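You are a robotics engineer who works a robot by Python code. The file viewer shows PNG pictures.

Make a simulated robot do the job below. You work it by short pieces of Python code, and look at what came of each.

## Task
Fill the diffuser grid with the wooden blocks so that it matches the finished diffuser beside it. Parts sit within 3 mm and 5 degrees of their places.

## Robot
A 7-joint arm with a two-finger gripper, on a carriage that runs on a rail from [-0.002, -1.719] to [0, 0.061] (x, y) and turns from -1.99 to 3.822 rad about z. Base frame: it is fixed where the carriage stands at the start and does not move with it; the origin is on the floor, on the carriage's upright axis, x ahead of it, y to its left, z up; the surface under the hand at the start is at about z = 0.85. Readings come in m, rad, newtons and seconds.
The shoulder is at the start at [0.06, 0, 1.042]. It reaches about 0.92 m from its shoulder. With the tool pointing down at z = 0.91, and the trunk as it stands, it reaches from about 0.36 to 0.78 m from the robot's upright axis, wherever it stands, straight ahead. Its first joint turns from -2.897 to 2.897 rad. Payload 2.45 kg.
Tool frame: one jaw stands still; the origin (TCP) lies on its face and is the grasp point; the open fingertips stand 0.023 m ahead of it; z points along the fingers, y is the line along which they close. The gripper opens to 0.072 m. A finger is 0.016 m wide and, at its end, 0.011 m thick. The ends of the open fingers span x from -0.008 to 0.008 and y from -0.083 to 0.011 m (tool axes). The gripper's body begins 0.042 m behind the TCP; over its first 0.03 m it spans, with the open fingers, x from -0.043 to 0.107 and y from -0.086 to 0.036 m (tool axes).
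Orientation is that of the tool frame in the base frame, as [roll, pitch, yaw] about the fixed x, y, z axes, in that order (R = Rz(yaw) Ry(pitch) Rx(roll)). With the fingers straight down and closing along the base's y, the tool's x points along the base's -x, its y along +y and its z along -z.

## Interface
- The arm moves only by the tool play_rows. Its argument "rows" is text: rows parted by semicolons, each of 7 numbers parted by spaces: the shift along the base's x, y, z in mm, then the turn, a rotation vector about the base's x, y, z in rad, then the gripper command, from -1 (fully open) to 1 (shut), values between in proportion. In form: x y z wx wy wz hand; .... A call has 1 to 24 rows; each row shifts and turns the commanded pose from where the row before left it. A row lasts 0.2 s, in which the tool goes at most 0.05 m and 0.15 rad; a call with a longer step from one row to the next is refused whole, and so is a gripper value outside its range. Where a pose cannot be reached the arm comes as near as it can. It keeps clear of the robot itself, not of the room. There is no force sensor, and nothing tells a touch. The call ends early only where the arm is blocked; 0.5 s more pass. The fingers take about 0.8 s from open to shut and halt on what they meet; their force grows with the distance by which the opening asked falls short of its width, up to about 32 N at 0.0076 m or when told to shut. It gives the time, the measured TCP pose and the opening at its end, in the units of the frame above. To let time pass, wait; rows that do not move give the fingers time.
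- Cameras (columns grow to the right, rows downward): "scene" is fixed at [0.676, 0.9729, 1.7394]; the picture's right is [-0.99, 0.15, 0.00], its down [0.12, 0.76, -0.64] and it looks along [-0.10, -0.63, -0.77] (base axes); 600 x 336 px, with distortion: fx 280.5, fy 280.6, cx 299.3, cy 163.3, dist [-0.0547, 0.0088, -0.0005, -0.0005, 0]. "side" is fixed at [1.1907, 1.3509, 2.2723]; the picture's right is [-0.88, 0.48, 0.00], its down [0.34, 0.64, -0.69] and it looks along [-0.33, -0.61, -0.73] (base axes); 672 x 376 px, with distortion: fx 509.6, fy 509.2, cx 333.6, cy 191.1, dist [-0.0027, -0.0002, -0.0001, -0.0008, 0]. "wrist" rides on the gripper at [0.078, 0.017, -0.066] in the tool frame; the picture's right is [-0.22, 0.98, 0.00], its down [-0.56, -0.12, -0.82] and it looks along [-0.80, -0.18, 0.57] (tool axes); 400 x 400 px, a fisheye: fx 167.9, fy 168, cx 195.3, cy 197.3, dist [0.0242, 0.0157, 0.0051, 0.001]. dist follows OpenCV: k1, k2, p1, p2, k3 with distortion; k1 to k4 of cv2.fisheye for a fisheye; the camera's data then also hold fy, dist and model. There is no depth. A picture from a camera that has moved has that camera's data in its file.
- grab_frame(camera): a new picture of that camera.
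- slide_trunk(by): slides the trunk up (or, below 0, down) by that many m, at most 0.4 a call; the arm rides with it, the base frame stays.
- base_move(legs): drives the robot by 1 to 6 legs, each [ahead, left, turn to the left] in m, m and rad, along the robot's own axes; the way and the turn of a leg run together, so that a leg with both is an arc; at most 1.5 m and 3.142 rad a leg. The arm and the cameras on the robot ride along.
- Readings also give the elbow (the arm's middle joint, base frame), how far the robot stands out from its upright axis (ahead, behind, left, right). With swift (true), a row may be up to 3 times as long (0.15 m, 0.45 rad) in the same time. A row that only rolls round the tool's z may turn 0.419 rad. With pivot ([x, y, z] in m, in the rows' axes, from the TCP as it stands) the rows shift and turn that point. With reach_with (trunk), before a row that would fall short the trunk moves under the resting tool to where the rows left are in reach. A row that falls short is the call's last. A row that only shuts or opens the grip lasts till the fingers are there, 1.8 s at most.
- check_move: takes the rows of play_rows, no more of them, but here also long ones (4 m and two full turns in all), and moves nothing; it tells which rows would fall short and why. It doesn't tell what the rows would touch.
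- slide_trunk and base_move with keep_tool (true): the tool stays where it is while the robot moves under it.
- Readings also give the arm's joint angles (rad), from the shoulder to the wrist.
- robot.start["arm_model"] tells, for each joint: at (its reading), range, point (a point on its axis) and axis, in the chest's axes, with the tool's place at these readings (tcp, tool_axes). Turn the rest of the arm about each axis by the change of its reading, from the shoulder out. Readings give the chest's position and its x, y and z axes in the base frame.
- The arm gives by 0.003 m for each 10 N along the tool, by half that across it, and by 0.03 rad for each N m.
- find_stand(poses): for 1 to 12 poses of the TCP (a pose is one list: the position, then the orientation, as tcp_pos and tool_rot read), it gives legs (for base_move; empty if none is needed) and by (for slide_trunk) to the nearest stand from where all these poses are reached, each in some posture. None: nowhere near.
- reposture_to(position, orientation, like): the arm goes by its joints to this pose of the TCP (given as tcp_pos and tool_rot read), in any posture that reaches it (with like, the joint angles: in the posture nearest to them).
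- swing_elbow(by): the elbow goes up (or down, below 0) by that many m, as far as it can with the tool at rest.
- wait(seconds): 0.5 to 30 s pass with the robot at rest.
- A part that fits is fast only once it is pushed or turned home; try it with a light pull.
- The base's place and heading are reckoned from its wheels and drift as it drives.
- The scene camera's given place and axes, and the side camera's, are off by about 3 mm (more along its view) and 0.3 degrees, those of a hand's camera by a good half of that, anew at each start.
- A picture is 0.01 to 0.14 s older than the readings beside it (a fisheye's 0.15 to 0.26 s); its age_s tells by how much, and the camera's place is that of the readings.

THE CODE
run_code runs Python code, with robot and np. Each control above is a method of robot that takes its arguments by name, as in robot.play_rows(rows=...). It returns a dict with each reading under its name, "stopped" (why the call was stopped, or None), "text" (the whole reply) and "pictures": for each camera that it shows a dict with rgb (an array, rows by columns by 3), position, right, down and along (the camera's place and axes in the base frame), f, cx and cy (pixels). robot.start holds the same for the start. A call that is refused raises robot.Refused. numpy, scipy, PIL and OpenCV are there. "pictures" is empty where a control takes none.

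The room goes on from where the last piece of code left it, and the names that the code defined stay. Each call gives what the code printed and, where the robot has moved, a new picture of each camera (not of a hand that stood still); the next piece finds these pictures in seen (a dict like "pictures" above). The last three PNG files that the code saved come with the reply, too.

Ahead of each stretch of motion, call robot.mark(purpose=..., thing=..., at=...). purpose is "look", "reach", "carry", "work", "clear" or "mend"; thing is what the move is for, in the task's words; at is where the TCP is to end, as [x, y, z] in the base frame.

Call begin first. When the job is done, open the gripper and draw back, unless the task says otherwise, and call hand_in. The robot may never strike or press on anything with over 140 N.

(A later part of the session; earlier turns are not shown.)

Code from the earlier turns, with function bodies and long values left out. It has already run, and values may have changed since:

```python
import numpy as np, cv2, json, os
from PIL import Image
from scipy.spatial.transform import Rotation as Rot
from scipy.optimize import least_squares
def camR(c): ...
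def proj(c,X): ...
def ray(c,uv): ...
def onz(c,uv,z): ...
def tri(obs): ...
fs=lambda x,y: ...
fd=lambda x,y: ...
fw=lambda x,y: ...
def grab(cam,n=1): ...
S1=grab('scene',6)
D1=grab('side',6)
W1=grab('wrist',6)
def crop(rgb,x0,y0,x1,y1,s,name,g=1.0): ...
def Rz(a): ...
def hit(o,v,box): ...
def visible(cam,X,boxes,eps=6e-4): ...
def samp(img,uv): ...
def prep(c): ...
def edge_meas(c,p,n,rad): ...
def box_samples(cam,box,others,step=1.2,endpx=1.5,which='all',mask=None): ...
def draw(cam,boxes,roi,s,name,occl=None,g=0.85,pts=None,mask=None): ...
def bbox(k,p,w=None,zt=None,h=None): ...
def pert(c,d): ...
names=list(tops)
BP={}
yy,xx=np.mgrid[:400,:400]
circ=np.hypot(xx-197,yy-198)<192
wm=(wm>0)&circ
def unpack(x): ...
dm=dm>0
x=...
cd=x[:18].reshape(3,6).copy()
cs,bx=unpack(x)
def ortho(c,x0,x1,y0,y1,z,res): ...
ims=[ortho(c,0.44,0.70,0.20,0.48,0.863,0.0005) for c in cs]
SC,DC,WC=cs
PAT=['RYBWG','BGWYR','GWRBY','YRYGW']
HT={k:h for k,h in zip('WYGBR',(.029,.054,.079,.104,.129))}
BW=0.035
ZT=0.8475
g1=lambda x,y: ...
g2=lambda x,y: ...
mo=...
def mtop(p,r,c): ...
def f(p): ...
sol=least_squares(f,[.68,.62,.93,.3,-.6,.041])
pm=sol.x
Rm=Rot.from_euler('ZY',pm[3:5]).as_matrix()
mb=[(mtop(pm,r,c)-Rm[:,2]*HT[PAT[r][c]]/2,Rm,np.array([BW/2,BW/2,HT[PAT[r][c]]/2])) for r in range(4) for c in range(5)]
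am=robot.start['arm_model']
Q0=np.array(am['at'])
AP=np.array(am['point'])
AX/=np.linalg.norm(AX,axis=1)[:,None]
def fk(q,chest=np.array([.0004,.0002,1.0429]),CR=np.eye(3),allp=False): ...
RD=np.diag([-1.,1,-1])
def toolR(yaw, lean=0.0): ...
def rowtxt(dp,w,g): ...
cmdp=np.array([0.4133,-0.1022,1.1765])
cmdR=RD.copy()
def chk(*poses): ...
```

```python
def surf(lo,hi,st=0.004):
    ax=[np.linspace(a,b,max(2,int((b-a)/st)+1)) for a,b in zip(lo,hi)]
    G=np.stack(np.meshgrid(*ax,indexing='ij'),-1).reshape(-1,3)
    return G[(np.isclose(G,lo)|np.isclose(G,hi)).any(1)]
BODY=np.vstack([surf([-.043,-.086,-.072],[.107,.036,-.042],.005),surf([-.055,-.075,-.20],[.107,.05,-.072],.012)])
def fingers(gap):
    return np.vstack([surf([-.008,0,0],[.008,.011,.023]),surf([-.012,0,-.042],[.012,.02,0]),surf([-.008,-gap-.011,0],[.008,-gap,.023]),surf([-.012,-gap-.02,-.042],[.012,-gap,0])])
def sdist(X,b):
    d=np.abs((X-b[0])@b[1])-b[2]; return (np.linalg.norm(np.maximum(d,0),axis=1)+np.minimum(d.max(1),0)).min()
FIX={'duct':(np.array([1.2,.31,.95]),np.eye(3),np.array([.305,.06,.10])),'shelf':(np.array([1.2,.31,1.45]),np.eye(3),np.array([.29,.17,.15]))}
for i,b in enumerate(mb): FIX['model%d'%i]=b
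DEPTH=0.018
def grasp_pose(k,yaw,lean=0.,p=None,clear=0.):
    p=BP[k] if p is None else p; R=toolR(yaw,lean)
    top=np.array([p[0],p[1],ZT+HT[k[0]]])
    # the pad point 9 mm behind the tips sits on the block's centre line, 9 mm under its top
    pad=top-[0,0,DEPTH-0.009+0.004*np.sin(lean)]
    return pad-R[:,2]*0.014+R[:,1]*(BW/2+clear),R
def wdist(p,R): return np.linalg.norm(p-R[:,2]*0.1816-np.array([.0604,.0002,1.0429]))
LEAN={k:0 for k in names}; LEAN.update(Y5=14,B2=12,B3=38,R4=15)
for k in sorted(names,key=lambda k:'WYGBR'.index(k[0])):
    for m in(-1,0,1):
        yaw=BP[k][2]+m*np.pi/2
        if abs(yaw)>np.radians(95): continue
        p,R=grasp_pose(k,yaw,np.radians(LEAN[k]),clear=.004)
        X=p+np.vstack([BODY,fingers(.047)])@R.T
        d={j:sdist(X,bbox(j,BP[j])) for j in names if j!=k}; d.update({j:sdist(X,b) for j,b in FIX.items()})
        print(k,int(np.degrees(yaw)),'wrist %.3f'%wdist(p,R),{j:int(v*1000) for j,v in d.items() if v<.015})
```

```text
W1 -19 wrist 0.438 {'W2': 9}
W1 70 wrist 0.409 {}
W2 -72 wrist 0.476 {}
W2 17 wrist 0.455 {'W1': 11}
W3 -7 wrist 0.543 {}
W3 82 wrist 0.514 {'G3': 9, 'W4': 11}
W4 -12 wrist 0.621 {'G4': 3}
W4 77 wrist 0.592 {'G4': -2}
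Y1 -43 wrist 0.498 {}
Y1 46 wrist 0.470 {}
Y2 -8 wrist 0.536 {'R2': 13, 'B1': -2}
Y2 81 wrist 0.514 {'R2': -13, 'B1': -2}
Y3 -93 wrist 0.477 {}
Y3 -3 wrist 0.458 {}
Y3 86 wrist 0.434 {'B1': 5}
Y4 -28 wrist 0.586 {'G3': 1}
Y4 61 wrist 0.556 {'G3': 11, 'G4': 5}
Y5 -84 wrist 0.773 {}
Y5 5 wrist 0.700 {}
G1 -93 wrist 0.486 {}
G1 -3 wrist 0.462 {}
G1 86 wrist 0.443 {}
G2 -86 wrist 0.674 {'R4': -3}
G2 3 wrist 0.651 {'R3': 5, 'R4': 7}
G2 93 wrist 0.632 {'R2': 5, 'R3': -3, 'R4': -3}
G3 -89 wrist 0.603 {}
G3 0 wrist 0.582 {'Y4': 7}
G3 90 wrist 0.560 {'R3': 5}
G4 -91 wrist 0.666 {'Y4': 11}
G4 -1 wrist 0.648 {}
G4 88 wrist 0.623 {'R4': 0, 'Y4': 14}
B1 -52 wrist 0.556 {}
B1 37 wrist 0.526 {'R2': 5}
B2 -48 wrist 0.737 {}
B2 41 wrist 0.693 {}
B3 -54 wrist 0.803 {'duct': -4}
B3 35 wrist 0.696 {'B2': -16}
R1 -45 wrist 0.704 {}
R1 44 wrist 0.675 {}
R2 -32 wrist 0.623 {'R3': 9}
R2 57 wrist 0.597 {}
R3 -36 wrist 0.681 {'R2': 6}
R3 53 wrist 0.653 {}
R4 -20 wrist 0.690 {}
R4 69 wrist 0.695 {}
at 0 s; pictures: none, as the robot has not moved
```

```python
from scipy.spatial.transform import Slerp
cmdg=-1.
def gcmd(gap): return float(np.clip(1-gap/0.036,-1,1))
def ggap(g): return (1-g)*0.036
LOG=[]; VIEWS=[]
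def bez(P,n=40):
    t=np.linspace(0,1,n)[:,None]; return (1-t)**2*P[0]+2*t*(1-t)*P[1]+t**2*P[2]
def arch(p0,p1,H,v0=0.,v1=0.,r=0.10):
    p0=np.array(p0,float); p1=np.array(p1,float); d=np.r_[(p1-p0)[:2],0]; Dd=np.linalg.norm(d); u=d/max(Dd,1e-9)
    A=np.r_[p0[:2],H]; Bq=np.r_[p1[:2],H]; a=np.r_[p0[:2],min(H,p0[2]+v0)]; b=np.r_[p1[:2],min(H,p1[2]+v1)]
    r=min(r,Dd/2)
    return np.vstack([p0,bez([a,A,A+u*r]),bez([Bq-u*r,Bq,b]),p1])
def timed(Pl,R0,R1,g0,g1,vmax=0.235,acc=0.55,vend=None,rw=(0.05,0.9),gw=(0.1,0.7)):
    s=np.r_[0,np.cumsum(np.linalg.norm(np.diff(Pl,axis=0),axis=1))]; keep=np.r_[True,np.diff(s)>1e-7]; Pl=Pl[keep]; s=s[keep]; L=s[-1]
    ss=np.linspace(0,L,400); X=np.stack([np.interp(ss,s,Pl[:,k]) for k in range(3)],1)
    hz=np.r_[0,np.cumsum(np.linalg.norm(np.diff(X[:,:2],axis=0),axis=1))]
    pr=hz/hz[-1] if hz[-1]>0.02 else ss/L
    sm=lambda u:np.clip(u,0,1)*0.5+0.5*(np.clip(u,0,1)**2*(3-2*np.clip(u,0,1)))
    fr=sm((pr-rw[0])/(rw[1]-rw[0])); fg=sm((pr-gw[0])/(gw[1]-gw[0]))
    w=Rot.from_matrix(R1@R0.T).as_rotvec(); ds=L/399
    v=np.minimum(vmax,0.70/np.maximum(np.abs(np.gradient(fr,ds))*np.linalg.norm(w),1e-6))
    if vend is not None: v=np.where(L-ss<vend[0],np.minimum(v,vend[1]),v)
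    v[0]=v[-1]=0.012
    for i in range(1,400): v[i]=min(v[i],np.sqrt(v[i-1]**2+2*acc*ds))
    for i in range(398,-1,-1): v[i]=min(v[i],np.sqrt(v[i+1]**2+2*acc*ds))
    t=np.r_[0,np.cumsum(2*ds/(v[1:]+v[:-1]))]; n=max(1,int(np.ceil(t[-1]/0.2))); tt=np.linspace(0,t[-1],n+1)[1:]
    return [(np.array([np.interp(q,t,X[:,k]) for k in range(3)]),Rot.from_rotvec(w*np.interp(q,t,fr)).as_matrix()@R0,g0+(g1-g0)*np.interp(q,t,fg)) for q in tt]
def torows(W):
    p,R=cmdp.copy(),cmdR.copy(); rows=[]
    for q,Rq,g in W:
        dp=np.round((q-p)*1000,2)/1000; w=np.round(Rot.from_matrix(Rq@R.T).as_rotvec(),5)
        rows.append(rowtxt(dp,w,g)); p=p+dp; R=Rot.from_rotvec(w).as_matrix()@R
    return ';'.join(rows),p,R
def rdR(r): return Rot.from_euler('xyz',r['tool_rot']).as_matrix()
def play(W):
    global cmdp,cmdR,cmdg,last
    assert len(W)<=24,len(W)
    rows,p,R=torows(W); r=robot.play_rows(rows=rows)
    cmdp,cmdR,cmdg=p,R,W[-1][2]; last=r
    LOG.append(dict(cmdp=p,cmdR=R,g=cmdg,r={k:v for k,v in r.items() if k!='pictures'}))
    print('t %.1f n %d stopped %s tcp %s err_mm %s rot_err %s gap %.4f chest z %.4f'%(r['time_s'],len(W),r['stopped'],r['tcp_pos'],np.round((np.array(r['tcp_pos'])-p)*1000,1),np.round(Rot.from_matrix(rdR(r)@R.T).as_rotvec(),4),r['finger_gap'],r['chest position'][2]))
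    if r['stopped'] or 'short' in r['text']: print(r['text']); raise RuntimeError('stopped')
    return r
WORLD={k:bbox(k,BP[k]) for k in names}
def clearance(W,held=None,skip=()):
    best={}
    prev=(cmdp,cmdR,cmdg)
    obs={**{k:b for k,b in WORLD.items() if k not in skip},**FIX}
    for w in W:
        for a in(.34,.67,1.):
            p=prev[0]+(w[0]-prev[0])*a; R=Rot.from_rotvec(a*Rot.from_matrix(w[1]@prev[1].T).as_rotvec()).as_matrix()@prev[1]
            parts={'body':BODY,'fing':fingers(max(ggap(w[2]),.035))}
            if held is not None: parts['held']=held
            for nm,Pt in parts.items():
                X=p+Pt@R.T
                for k,b in obs.items():
                    if k in('duct','shelf') or np.linalg.norm((b[0]-p)[:2])<0.22:
                        d=sdist(X,b)
                        if d<best.get((nm,k),1): best[(nm,k)]=d
        prev=w
    return {k:round(v*1000,1) for k,v in sorted(best.items(),key=lambda a:a[1]) if v<0.02}
k='W2'; pg,Rg=grasp_pose(k,BP[k][2],clear=.005); ph=pg+[0,0,.043]
Pl=np.vstack([bez([cmdp,np.r_[ph[:2],ph[2]+.13],ph+[0,0,.01]]),ph])
Wp=timed(Pl,cmdR,Rg,cmdg,gcmd(.048))
print(clearance(Wp),robot.check_move(rows=torows(Wp)[0])['text'])
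robot.mark(purpose='reach',thing='white wooden block',at=pg.tolist())
r=play(Wp); print(r['text'])
V=grab('wrist',3); print({k:V[k] for k in('position','right','down','along')})
print(rdR(r).T@(V['position']-r['tcp_pos']), rdR(robot.start).T@(W1['position']-robot.start['tcp_pos']))
print(fk(r['joint angles'],np.array(r['chest position']))[0])
Wn=pert(V,cd[2]*0)
draw(Wn,list(WORLD.values()),(0,0,400,260),4,'a.png')
```

```text
{} every row is in reach
t 2.6 n 11 stopped None tcp [0.4827, 0.1674, 0.9233] err_mm [-0.6  0.2 -1.2] rot_err [-0.004   0.0008 -0.0055] gap 0.0479 chest z 1.0429
time_s: 2.6
tcp_pos: [0.4827, 0.1674, 0.9233]
tool_rot: [-3.138, -0.002, -2.842]
finger_gap: 0.0479
joint angles: [-0.272, 0.579, 0.138, 2.016, -0.314, 0.646, 0.047]
elbow: [0.3003, 0.0735, 1.3583]
joints allow a turn about the tool's z of: [5.411, -3.665]
trunk travel left (down, up): [-0.525, 0.065]
robot x, y, heading: [0.0016, 0.0012, 0.003]
stands out: [0.544, 0.228, 0.271, 1.929]
chest position: [0.0004, 0.0002, 1.0429]
chest axes: [[1.0, 0.0, 0.0], [0.0, 1.0, 0.0], [0.0, 0.0, 1.0]]
{'position': array([0.4048, 0.1601, 0.9899]), 'right': array([-0.0807,  0.9967, -0.0027]), 'down': array([0.5717, 0.0485, 0.819 ]), 'along': array([ 0.8165,  0.0645, -0.5738])}
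[ 0.07671759  0.01577705 -0.06650381] [ 0.07642602  0.0162396  -0.06530964]
[0.48351123 0.16729292 0.92490321]
at 3 s; pictures: scene, wrist, side, a.png
```

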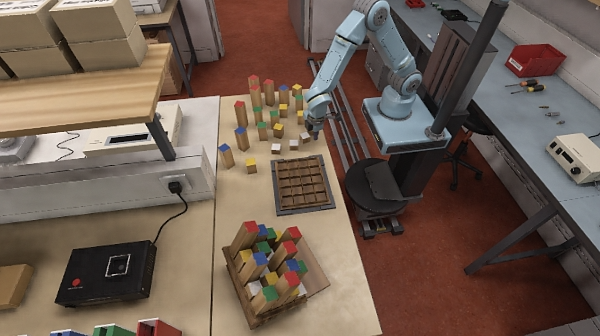

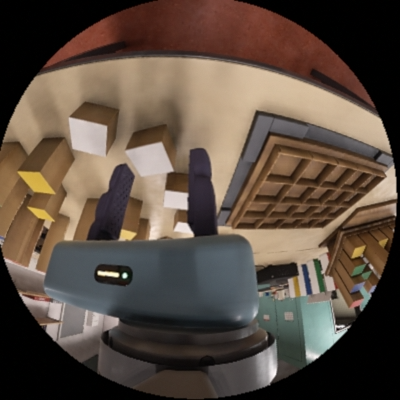

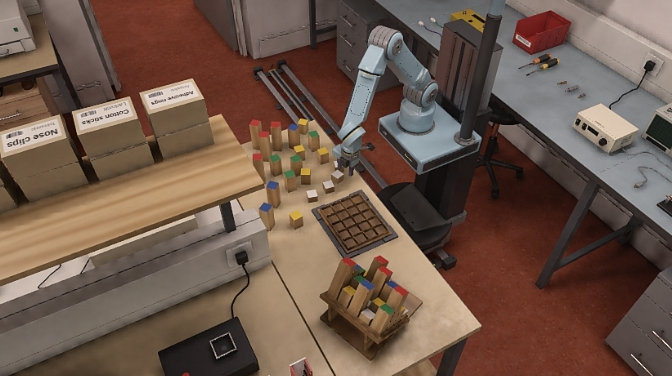

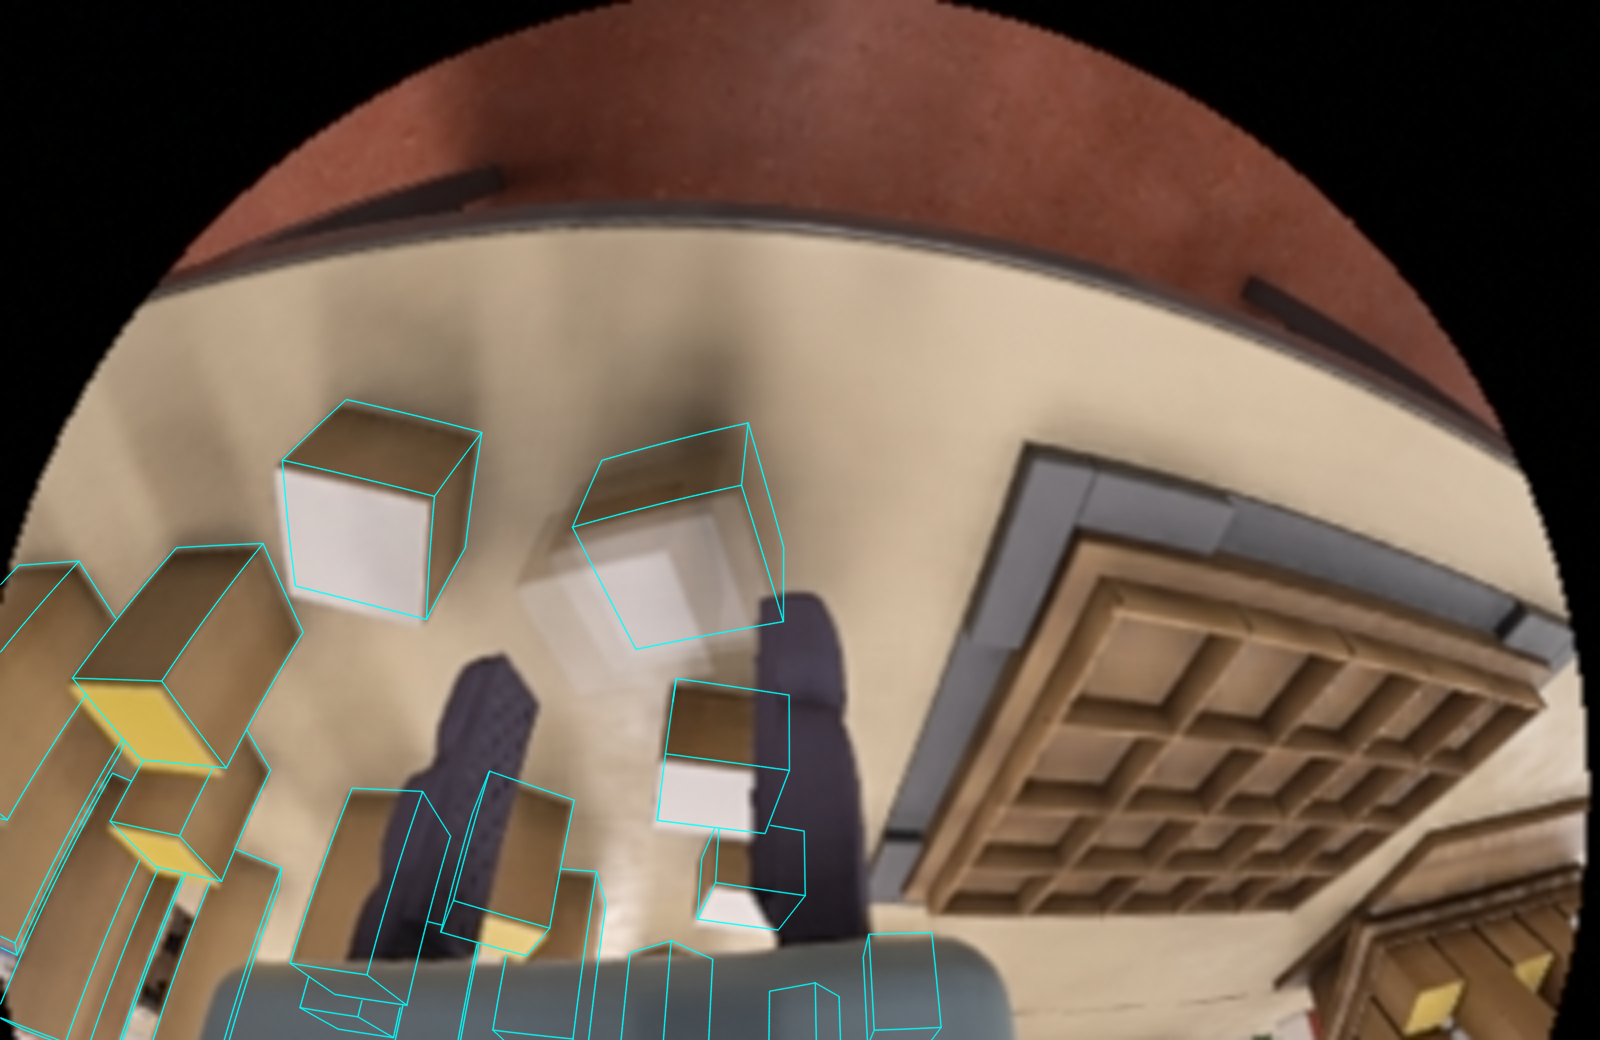

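```python
V2=grab('wrist',2); S2=grab('scene',2); D2=grab('side',2)
fr=[r['pictures'].get('wrist',V['all'][0])]+V['all']+[seen['wrist']]+V2['all']
print([f.get('age_s') for f in fr], list(r['pictures']))
tiles=[cv2.resize(f['rgb'][80:220,100:230],None,fx=3,fy=3,interpolation=cv2.INTER_CUBIC) for f in fr]
tiles+= [tiles[0]*0]*(8-len(tiles))
Image.fromarray(np.vstack([np.hstack(tiles[:4]),np.hstack(tiles[4:8])])).save('a.png')
draw(pert(S2,cd[0]),list(WORLD.values()),(260,90,340,170),12,'b.png'); draw(pert(D2,cd[1]),list(WORLD.values()),(300,130,380,210),12,'c.png')
```

```text
[0.182, 0.182, 0.166, 0.159, 0.176, 0.177, 0.177] []
at 3 s; pictures: a.png, b.png, c.png
```

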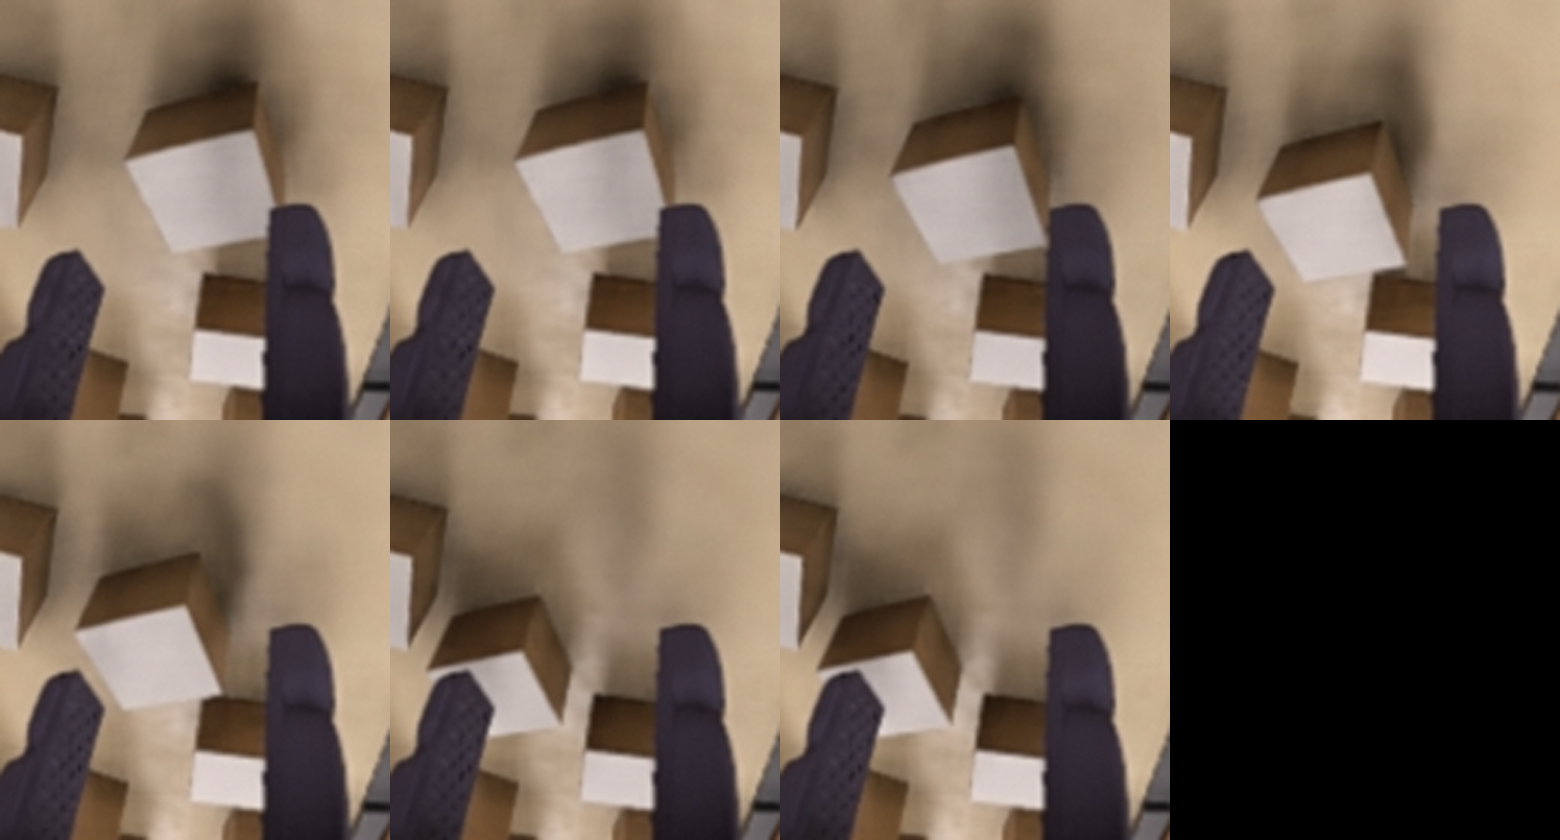

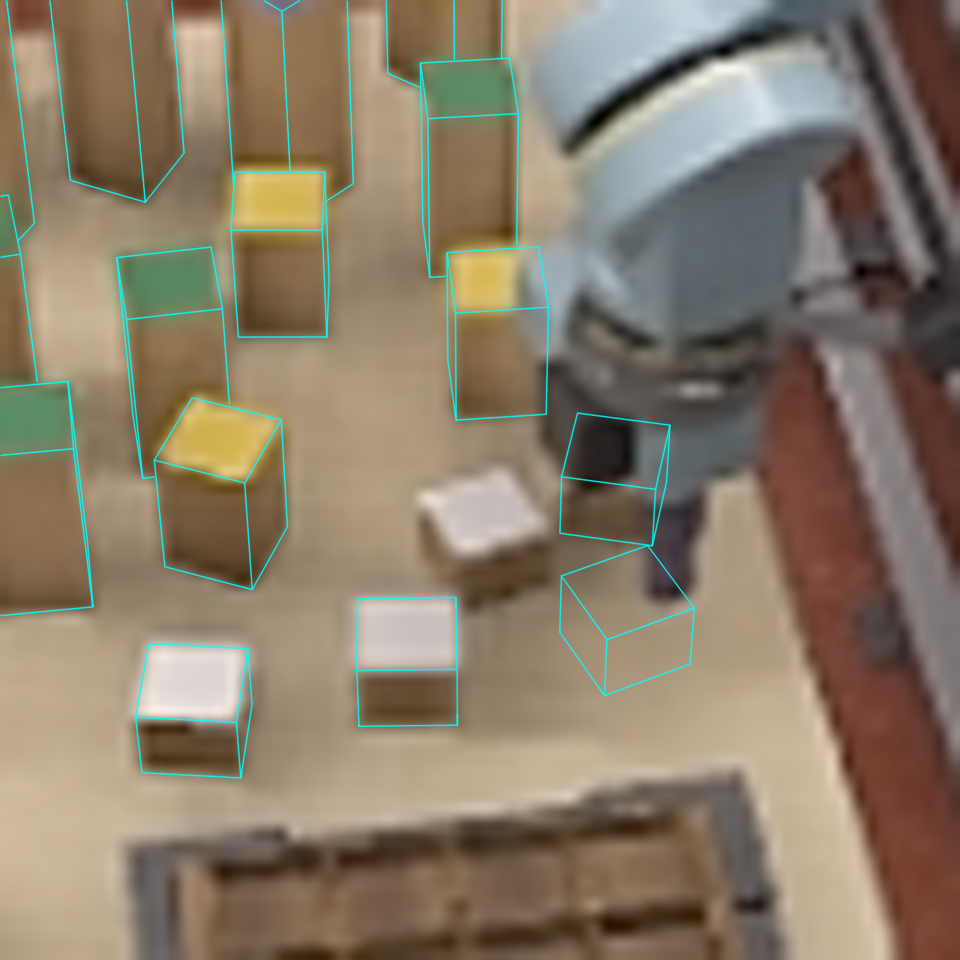

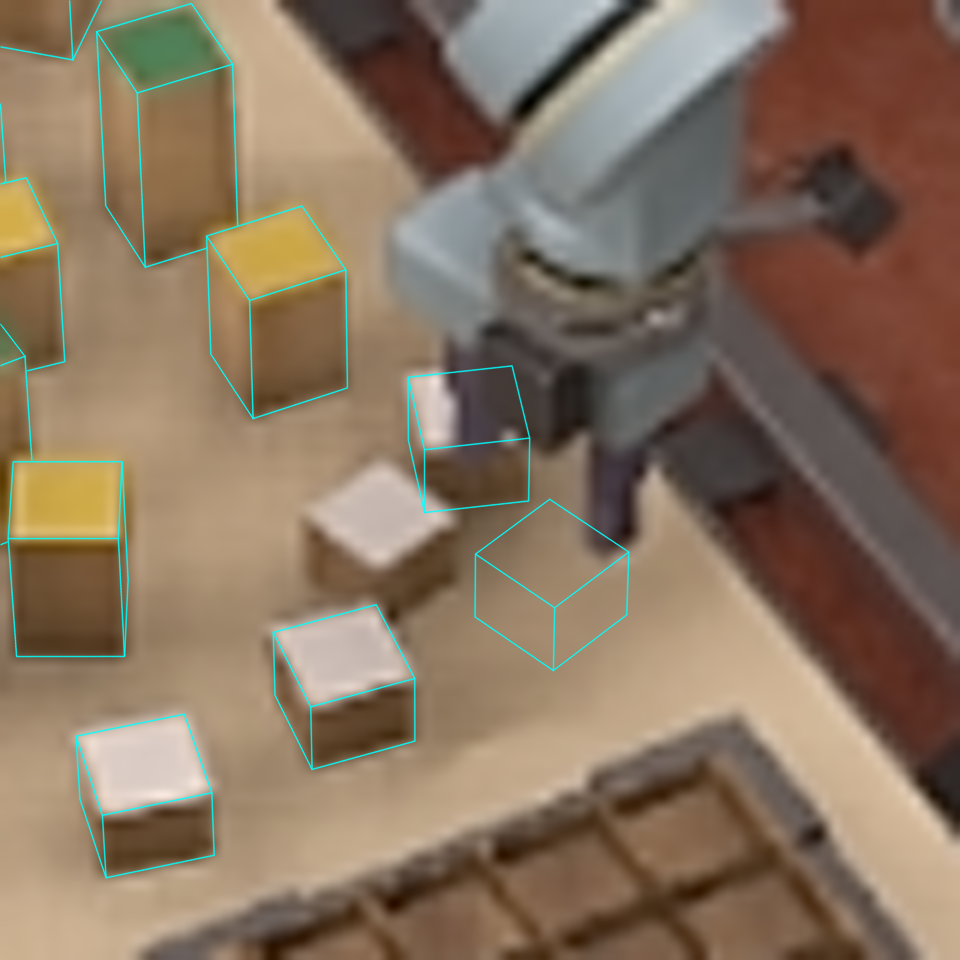

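```python
def gripmask(gap,dil=3):
    m=np.ones((400,400),np.uint8)
    cv2.fillPoly(m,[np.array([[189,148],[207,146],[213,165],[218,205],[219,233],[247,233],[256,250],[275,399],[30,399],[40,240],[188,236]])],0)
    c=TCAM; F=np.array([[x,y,z] for x in(-.009,.009) for y in(-gap,-gap-.012) for z in(.024,0)]+[[x,y,z] for x in(-.012,.012) for y in(-gap,-gap-.021) for z in(-.002,-.045)])
    cv2.fillConvexPoly(m,cv2.convexHull(np.round(proj(c,F)).astype(np.int32)),0)
    m=cv2.erode(m,np.ones((2*dil+1,2*dil+1),np.uint8))
    return (m>0)&circ
R_=rdR(last); TCAM=dict(V2); TCAM['position']=np.array([.0775,.0168,-.066])
for k in('right','down','along'): TCAM[k]=R_.T@V2[k]
print({k:TCAM[k].round(4) for k in('right','down','along')},{k:(rdR(robot.start).T@W1[k]).round(4) for k in('right','down','along')})
def meas_boxes(c,boxes,occl,mask,rad,which=('top','bot','sil'),gmin=10):
    out={}
    for k,b in boxes.items():
        oth=[o for j,o in {**occl,**boxes}.items() if j!=k]
        ss=box_samples(c,b,oth,which=which,mask=mask)
        if not ss: continue
        l,p,n=[np.vstack([s[q] for s in ss]) for q in range(3)]
        t,g=edge_meas(c,p,n,rad); ok=g>gmin
        if ok.sum()>=3: out[k]=(l[ok],(p+t[:,None]*n)[ok],n[ok],np.clip(g[ok]/50,0.3,1))
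    return out
def eres(c,b,m): return ((proj(c,b[0]+(m[0]*b[2])@b[1].T)-m[1])*m[2]).sum(1)*m[3]/0.35
prep(V2); prep(S2); prep(D2)
X,_=tri([(pert(S2,cd[0]),np.array([260+484/12-.5,90+513/12-.5])),(pert(D2,cd[1]),np.array([300+380/12-.5,130+517/12-.5]))]); print(X)
BP0={k:v.copy() for k,v in BP.items()}
BP['W2'][:2]=onz(pert(D2,cd[1]),[300+380/12-.5,130+517/12-.5],ZT+.029)[0,:2]; BP['W2'][2]=np.radians(20)
mk=gripmask(.048); d=np.zeros(9)
for rad in(4,3,2,1.5,1.2):
    c=pert(V2,d[:6]); bxs={k:bbox(k,BP[k]+(d[6:] if k=='W2' else 0)) for k in names}; M=meas_boxes(c,bxs,{},mk,rad)
    f=lambda d:np.concatenate([eres(pert(V2,d[:6]),bbox(k,BP[k]+(d[6:] if k=='W2' else 0)),m) for k,m in M.items()]+[d[:6]/np.array([.002]*3+[.005]*3)])
    sol=least_squares(f,d,x_scale=.001,loss='soft_l1'); d=sol.x
print(d.round(4),np.sqrt(np.mean(sol.fun**2))*.35); BP['W2']+=d[6:]; print(BP['W2'])
WORLD={k:bbox(k,BP[k]) for k in names}; V2c=pert(V2,d[:6]); dV2=d[:6].copy()
im=draw(V2c,list(WORLD.values()),(0,80,240,270),6,None); mm=cv2.resize(mk[80:270,:240].astype(np.uint8),None,fx=6,fy=6,interpolation=0); im[mm==0]=im[mm==0]*0.6+[60,0,0]; Image.fromarray(im).save('a.png')
crop(V2['img'],210,100,400,240,8,'b.png',0.75)
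```

```text
{'right': array([-0.2172,  0.9761, -0.0012]), 'down': array([-0.5589, -0.1253, -0.8197]), 'along': array([-0.8003, -0.1774,  0.5728])} {'right': array([-0.217 ,  0.9761, -0.0014]), 'down': array([-0.5604, -0.1257, -0.8187]), 'along': array([-0.7993, -0.177 ,  0.5742])}
[0.53765263 0.11674048 0.89250239]
[-0.0009  0.0004 -0.0022 -0.0005 -0.0013  0.002  -0.0063  0.005  -0.0965] 0.2610935849121378
[0.52476433 0.10953139 0.25252733]
at 3 s; pictures: a.png, b.png
```

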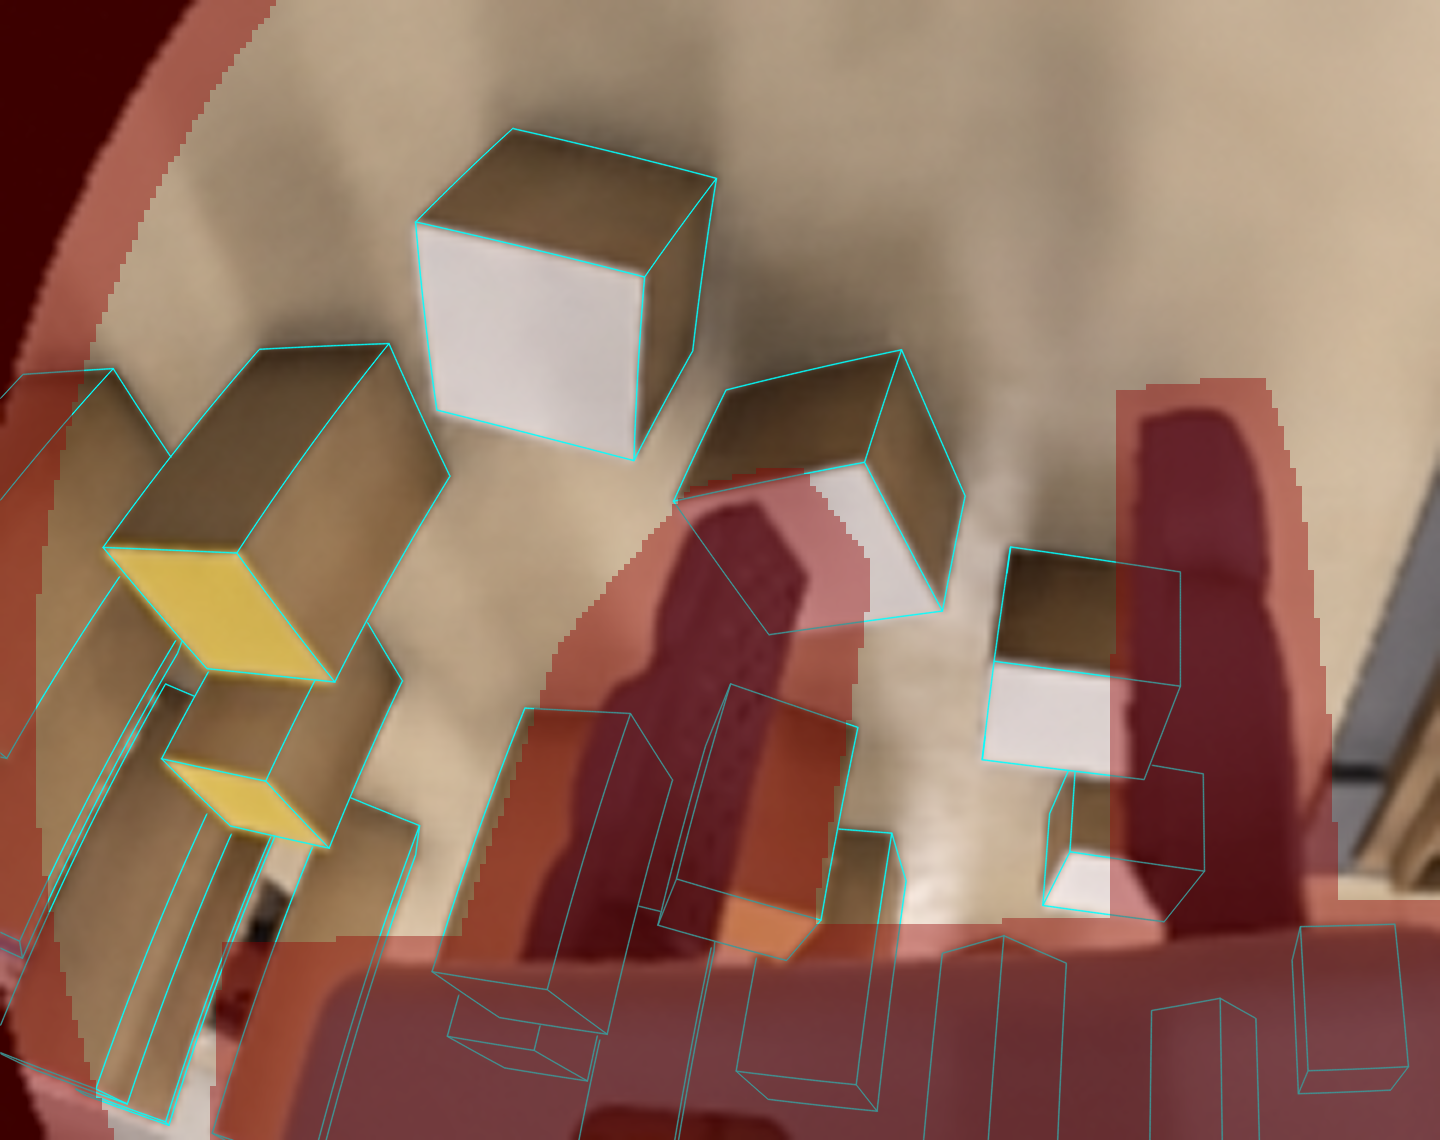

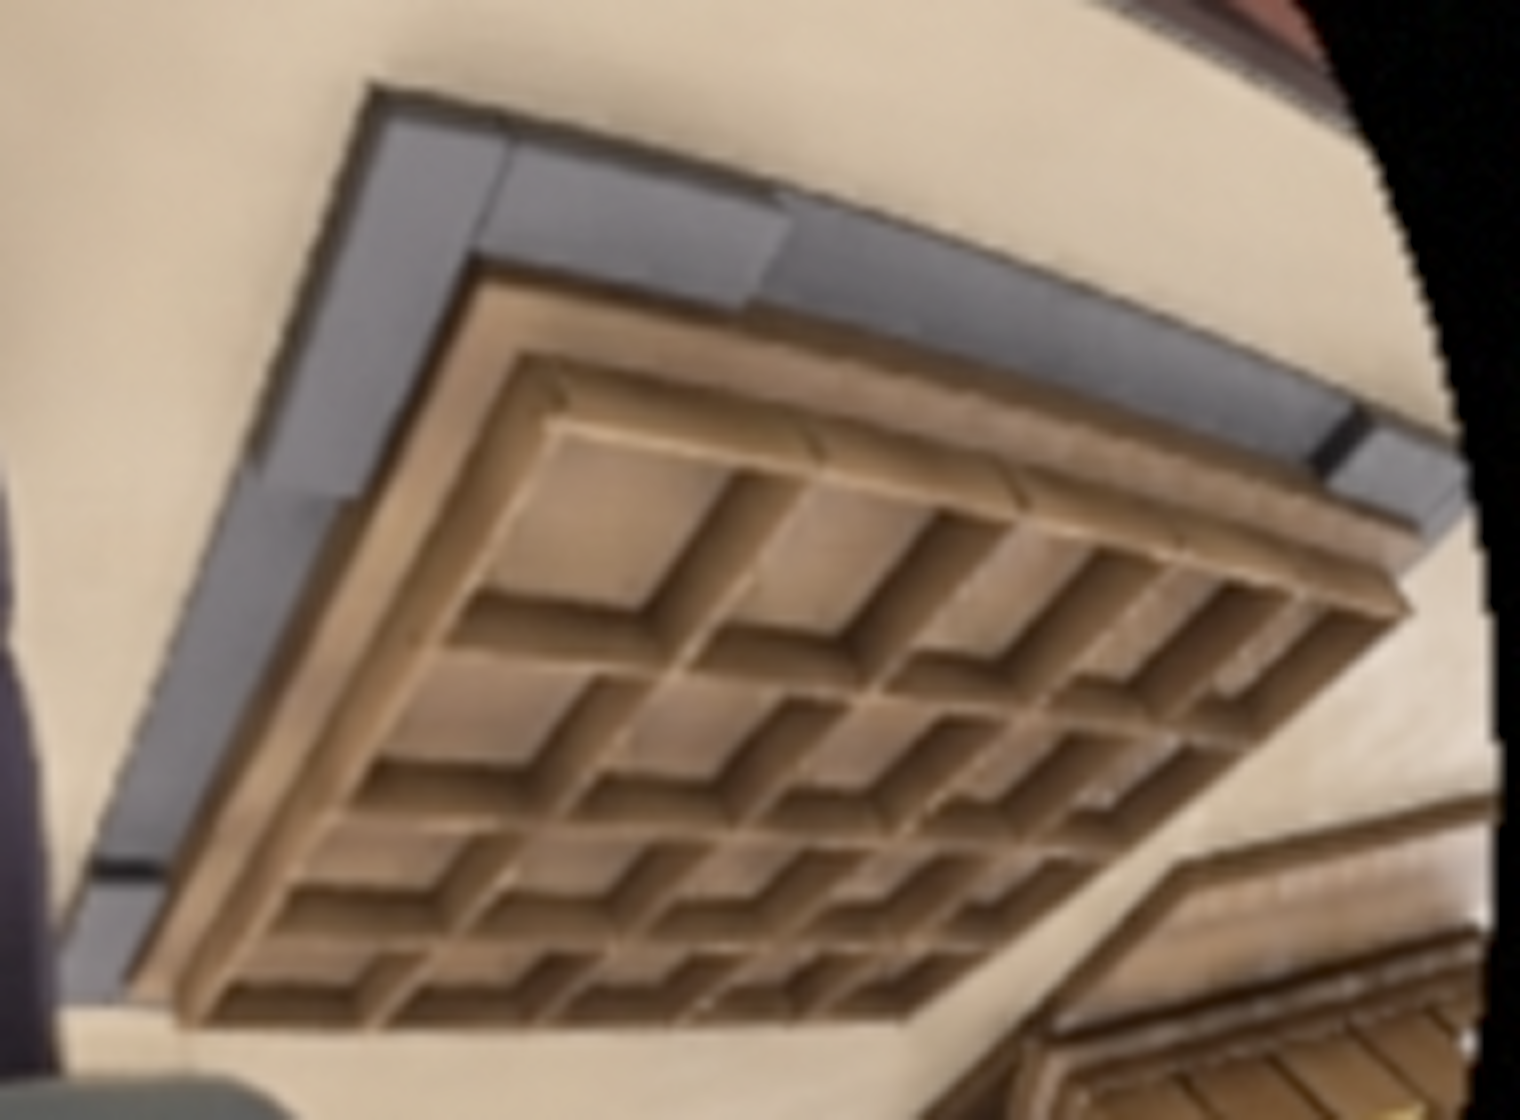

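```python
fv=lambda x,y:np.array([210+(x+.5)/8-.5,100+(y+.5)/8-.5])
rid={(0,0):(552,424),(0,1):(822,470),(0,2):(1025,515),(0,3):(1187,560),(0,4):(1308,597),(1,0):(428,643),(1,1):(678,668),(1,2):(873,695),(1,3):(1030,715),(1,4):(1160,733),(2,0):(335,820),(2,1):(555,824),(2,2):(740,832),(2,3):(890,836),(4,0):(195,1025),(4,5):(905,1022)}
flo={(1,1):(640,610),(1,2):(840,638),(2,1):(535,765),(2,2):(718,780),(1,3):(1000,662),(3,1):(437,893)}
def gpt(G,a,b,z): return np.r_[G[:2],0]+Rz(G[2])@np.array([a,b,z])
def f(G):
    r=[]
    for (i,j),uv in rid.items(): r+=list(proj(V2c,gpt(G,(i-2)*G[3],(j-2.5)*G[3],G[5]))[0]-fv(*uv))
    for (i,j),uv in flo.items(): r+=list(proj(V2c,gpt(G,(i-2)*G[3]-G[6],(j-2.5)*G[3]-G[6],G[4]))[0]-fv(*uv))
    r+=list(proj(V2c,gpt(G,-2*G[3]-G[6],-2.5*G[3]-G[6],G[4]))[0]-fv(523,355))
    r+=list(proj(V2c,gpt(G,-2*G[3]-G[7],-2.5*G[3]-G[7],G[4]))[0]-fv(487,283))
    for c,fn,L in((SC,fs,[(1,-1,(375,508)),(-1,-1,(594,485)),(-1,1,(654,716)),(1,1,(402,749))]),(DC,fd,[(1,-1,(438,523)),(-1,-1,(646,440)),(-1,1,(808,643)),(1,1,(584,743))]),(WC,fw,[(-1,-1,(1029,189))])):
        for a,b,uv in L: r+=list(proj(c,gpt(G,a*(2*G[3]+G[7]),b*(2.5*G[3]+G[7]),G[4]))[0]-fn(*uv))
    return r
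sol=least_squares(f,[.571,.345,0,.041,.857,.869,.002,.01],x_scale=.001); G=sol.x; print(G.round(4),np.abs(sol.fun).max(),np.std(sol.fun))
# G: cx,cy,yaw,pitch,z floor,z ridge,half wall at the floor,plate margin,half wall at the ridge
G=np.r_[G,.0005]
def grid_boxes(G):
    R=Rz(G[2]); o={}; h=(G[5]-G[4])/2; hw=G[8]
    for i in range(5): o['wx%d'%i]=(gpt(G,(i-2)*G[3],0,G[4]+h),R,np.array([hw,2.5*G[3]+hw,h]))
    for j in range(6): o['wy%d'%j]=(gpt(G,0,(j-2.5)*G[3],G[4]+h),R,np.array([2*G[3]+hw,hw,h]))
    return o
def grid_samples(c,G,st=0.002):
    # rows: pitch multiples (a,b), wall-offset signs (sa,sb), kind, direction
    o=Rz(G[2]).T@(c['position']-np.r_[G[:2],0]); L=[]
    u=np.arange(.17,.84,st/G[3])
    for ax,(n1,n2) in enumerate(((5,5),(6,4))):
        for i in range(n1):
            m=i-(n1-1)/2; s=np.sign(o[ax]-m*G[3]); far=abs(o[ax]-m*G[3])/(o[2]-G[4])
            for j in range(n2):
                for q in u:
                    t=j-n2/2+q
                    if far>0.22: L.append((ax,m,t,s,0)); 
                    if far>0.30: L.append((ax,m,t,-s,1))
        for s in(-1,1):
            for t in np.arange(-n2/2-.1,n2/2+.1,st/G[3]):
                if s*o[ax]>(n1-1)/2*G[3]+.03: L.append((ax,s*(n1-1)/2,t,s,2))
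    return np.array(L)
def grid_xyz(G,L,dt=0.):
    ax=L[:,0].astype(int); kind=L[:,4].astype(int)
    a=L[:,1]*G[3]+L[:,3]*np.array([G[6],G[8],G[7]])[kind]; t=L[:,2]*G[3]+dt; z=np.array([G[4],G[5],G[4]])[kind]
    return np.c_[np.where(ax==0,a,t),np.where(ax==0,t,a),z]@Rz(G[2]).T+np.r_[G[:2],0]
def meas_grid(c,G,occl,mask,rad,gmin=7):
    L=grid_samples(c,G); X=grid_xyz(G,L); p=proj(c,X)
    q=np.clip(np.round(p).astype(int),0,399); ok=mask[q[:,1],q[:,0]]
    ok&=visible(c,X,[(b[0],b[1],b[2]+.0015) for b in occl])
    gb=list(grid_boxes(G).values())
    vis=visible(c,X+[0,0,1e-4],gb,eps=.002)
    # the floor in front of a wall's foot must show as well
    G2=G.copy(); G2[6]+=.005; ok&=vis&np.where(L[:,4]==0,visible(c,grid_xyz(G2,L)+[0,0,1e-4],gb,eps=.002),True)
    ok&=np.linalg.norm(X-c['position'],axis=1)<0.42
    L,X,p=L[ok],X[ok],p[ok]
    if len(L)<3: return None
    t=proj(c,grid_xyz(G,L,1e-4))-p; t/=np.linalg.norm(t,axis=1)[:,None]; n=np.c_[-t[:,1],t[:,0]]
    d,g=edge_meas(c,p,n,rad); ok=g>gmin
    return (L[ok],(p+d[:,None]*n)[ok],n[ok],np.clip(g[ok]/50,.2,.7)*np.where(L[ok,4]==1,.5,1))
def gres(c,G,m): return ((proj(c,grid_xyz(G,m[0]))-m[1])*m[2]).sum(1)*m[3]/0.35
def drawg(im,c,G,roi,s,occl=()):
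    L=grid_samples(c,G,.001); X=grid_xyz(G,L); ok=visible(c,X+[0,0,1e-4],list(grid_boxes(G).values())+list(occl),eps=.002)
    for p,k in zip((proj(c,X[ok])-roi[:2]+.5)*s-.5,L[ok,4].astype(int)): cv2.circle(im,(int(round(p[0])),int(round(p[1]))),1,[(255,0,255),(0,255,0),(255,255,0)][k],-1)
    return im
roi=(210,100,400,240); im=drawg(draw(V2c,[],roi,8,None),V2c,G,roi,8); Image.fromarray(im).save('a.png')
roi=(300,70,400,160); im=drawg(draw(WC,[],roi,12,None),WC,G,roi,12); Image.fromarray(im).save('b.png')
```

```text
[ 5.700e-01  3.480e-01 -8.000e-04  4.120e-02  8.615e-01  8.738e-01
  0.000e+00  9.000e-03] 1.3118631526632782 0.48590140922273845
at 3 s; pictures: a.png, b.png
```

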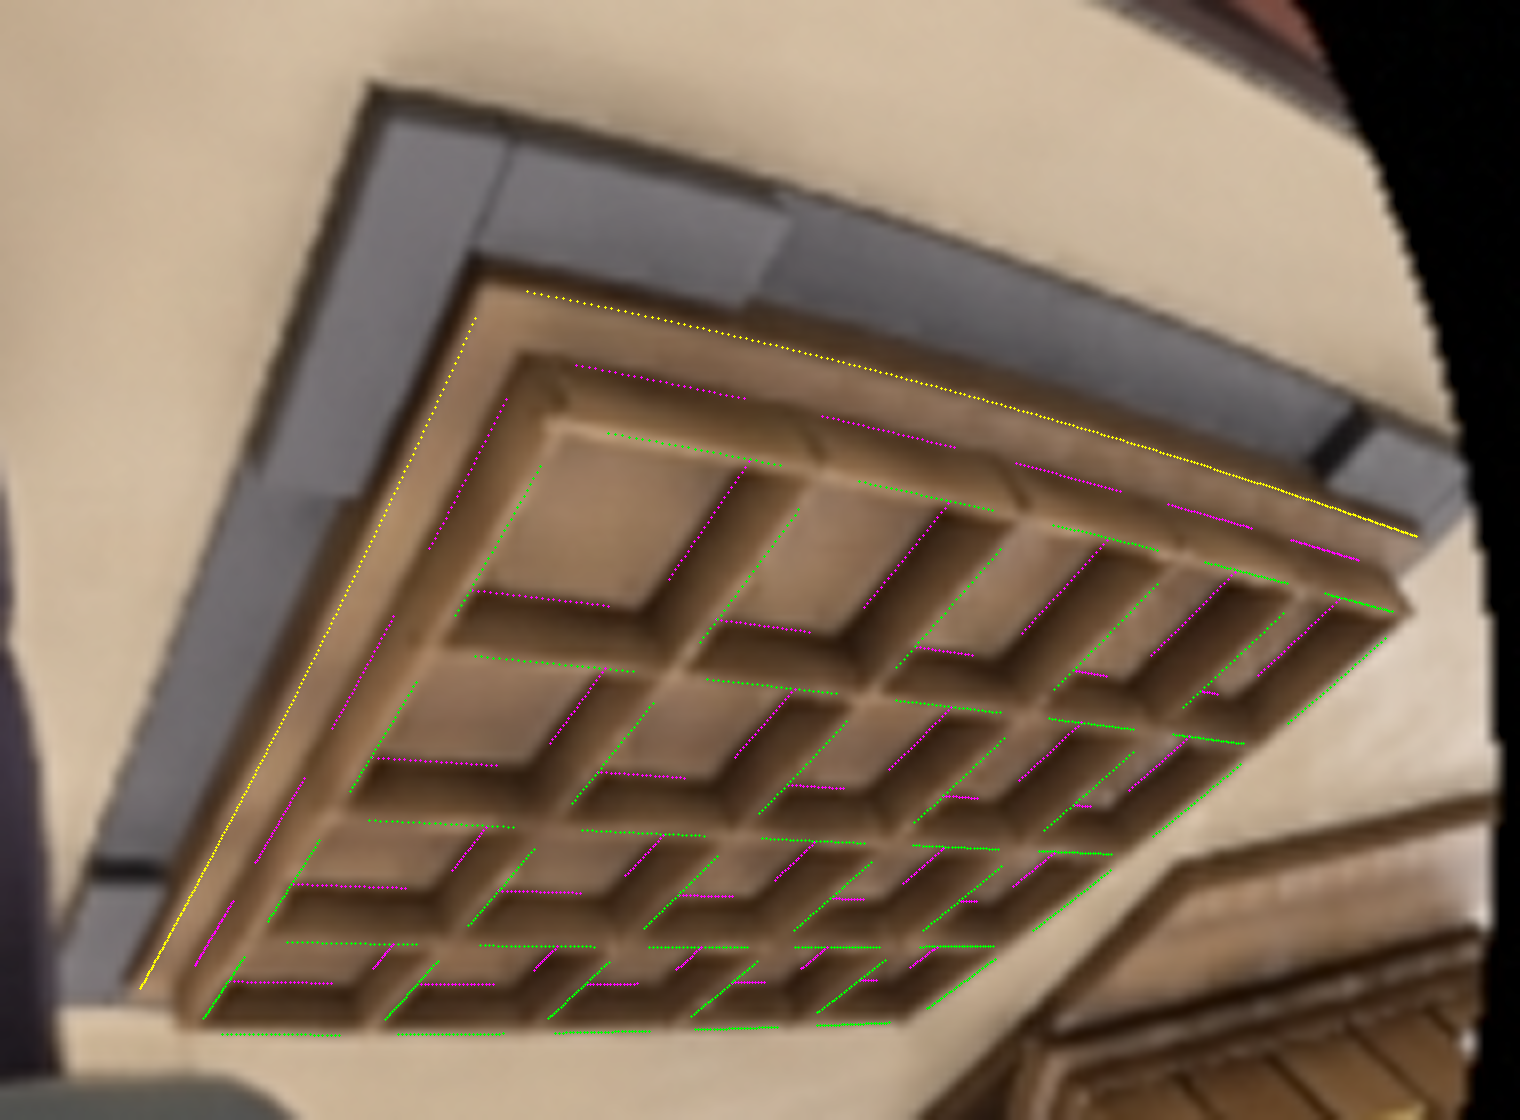

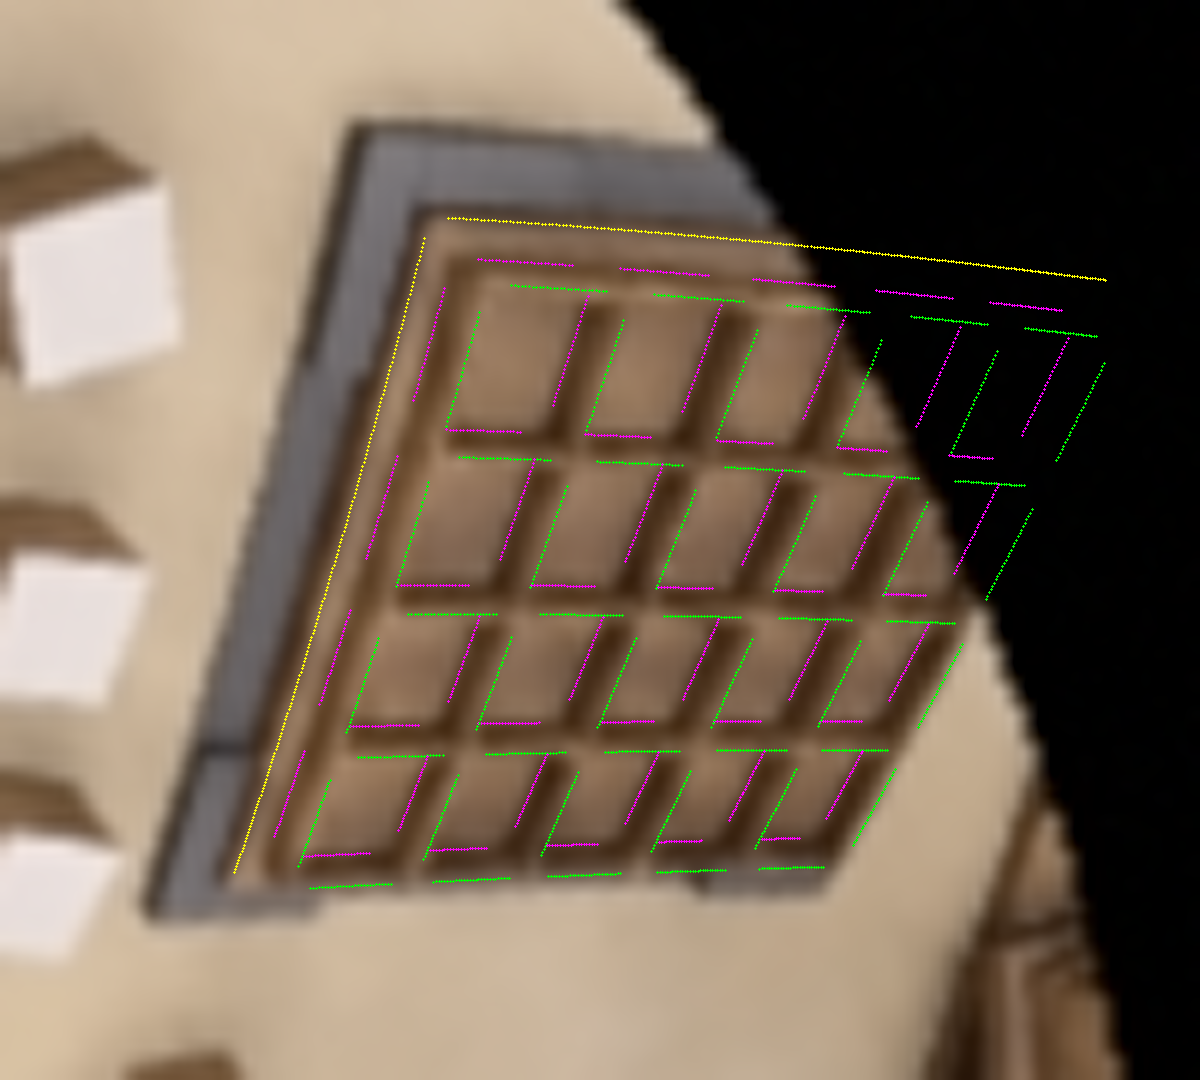

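```python
def fb(gap): return [(np.array([0,.0055,.0115]),np.eye(3),np.array([.008,.0055,.0115])),(np.array([0,-gap-.0055,.0115]),np.eye(3),np.array([.008,.0055,.0115]))]
ims=[]
for Vv,gap in((W1,.0718),(V2,.0479)):
    T=dict(TCAM); T['img']=Vv['img']; ims.append(draw(T,fb(gap),(70,138,230,205),10,None,g=.6))
Image.fromarray(np.vstack(ims)).save('a.png')
```

```text
at 3 s; pictures: a.png
```

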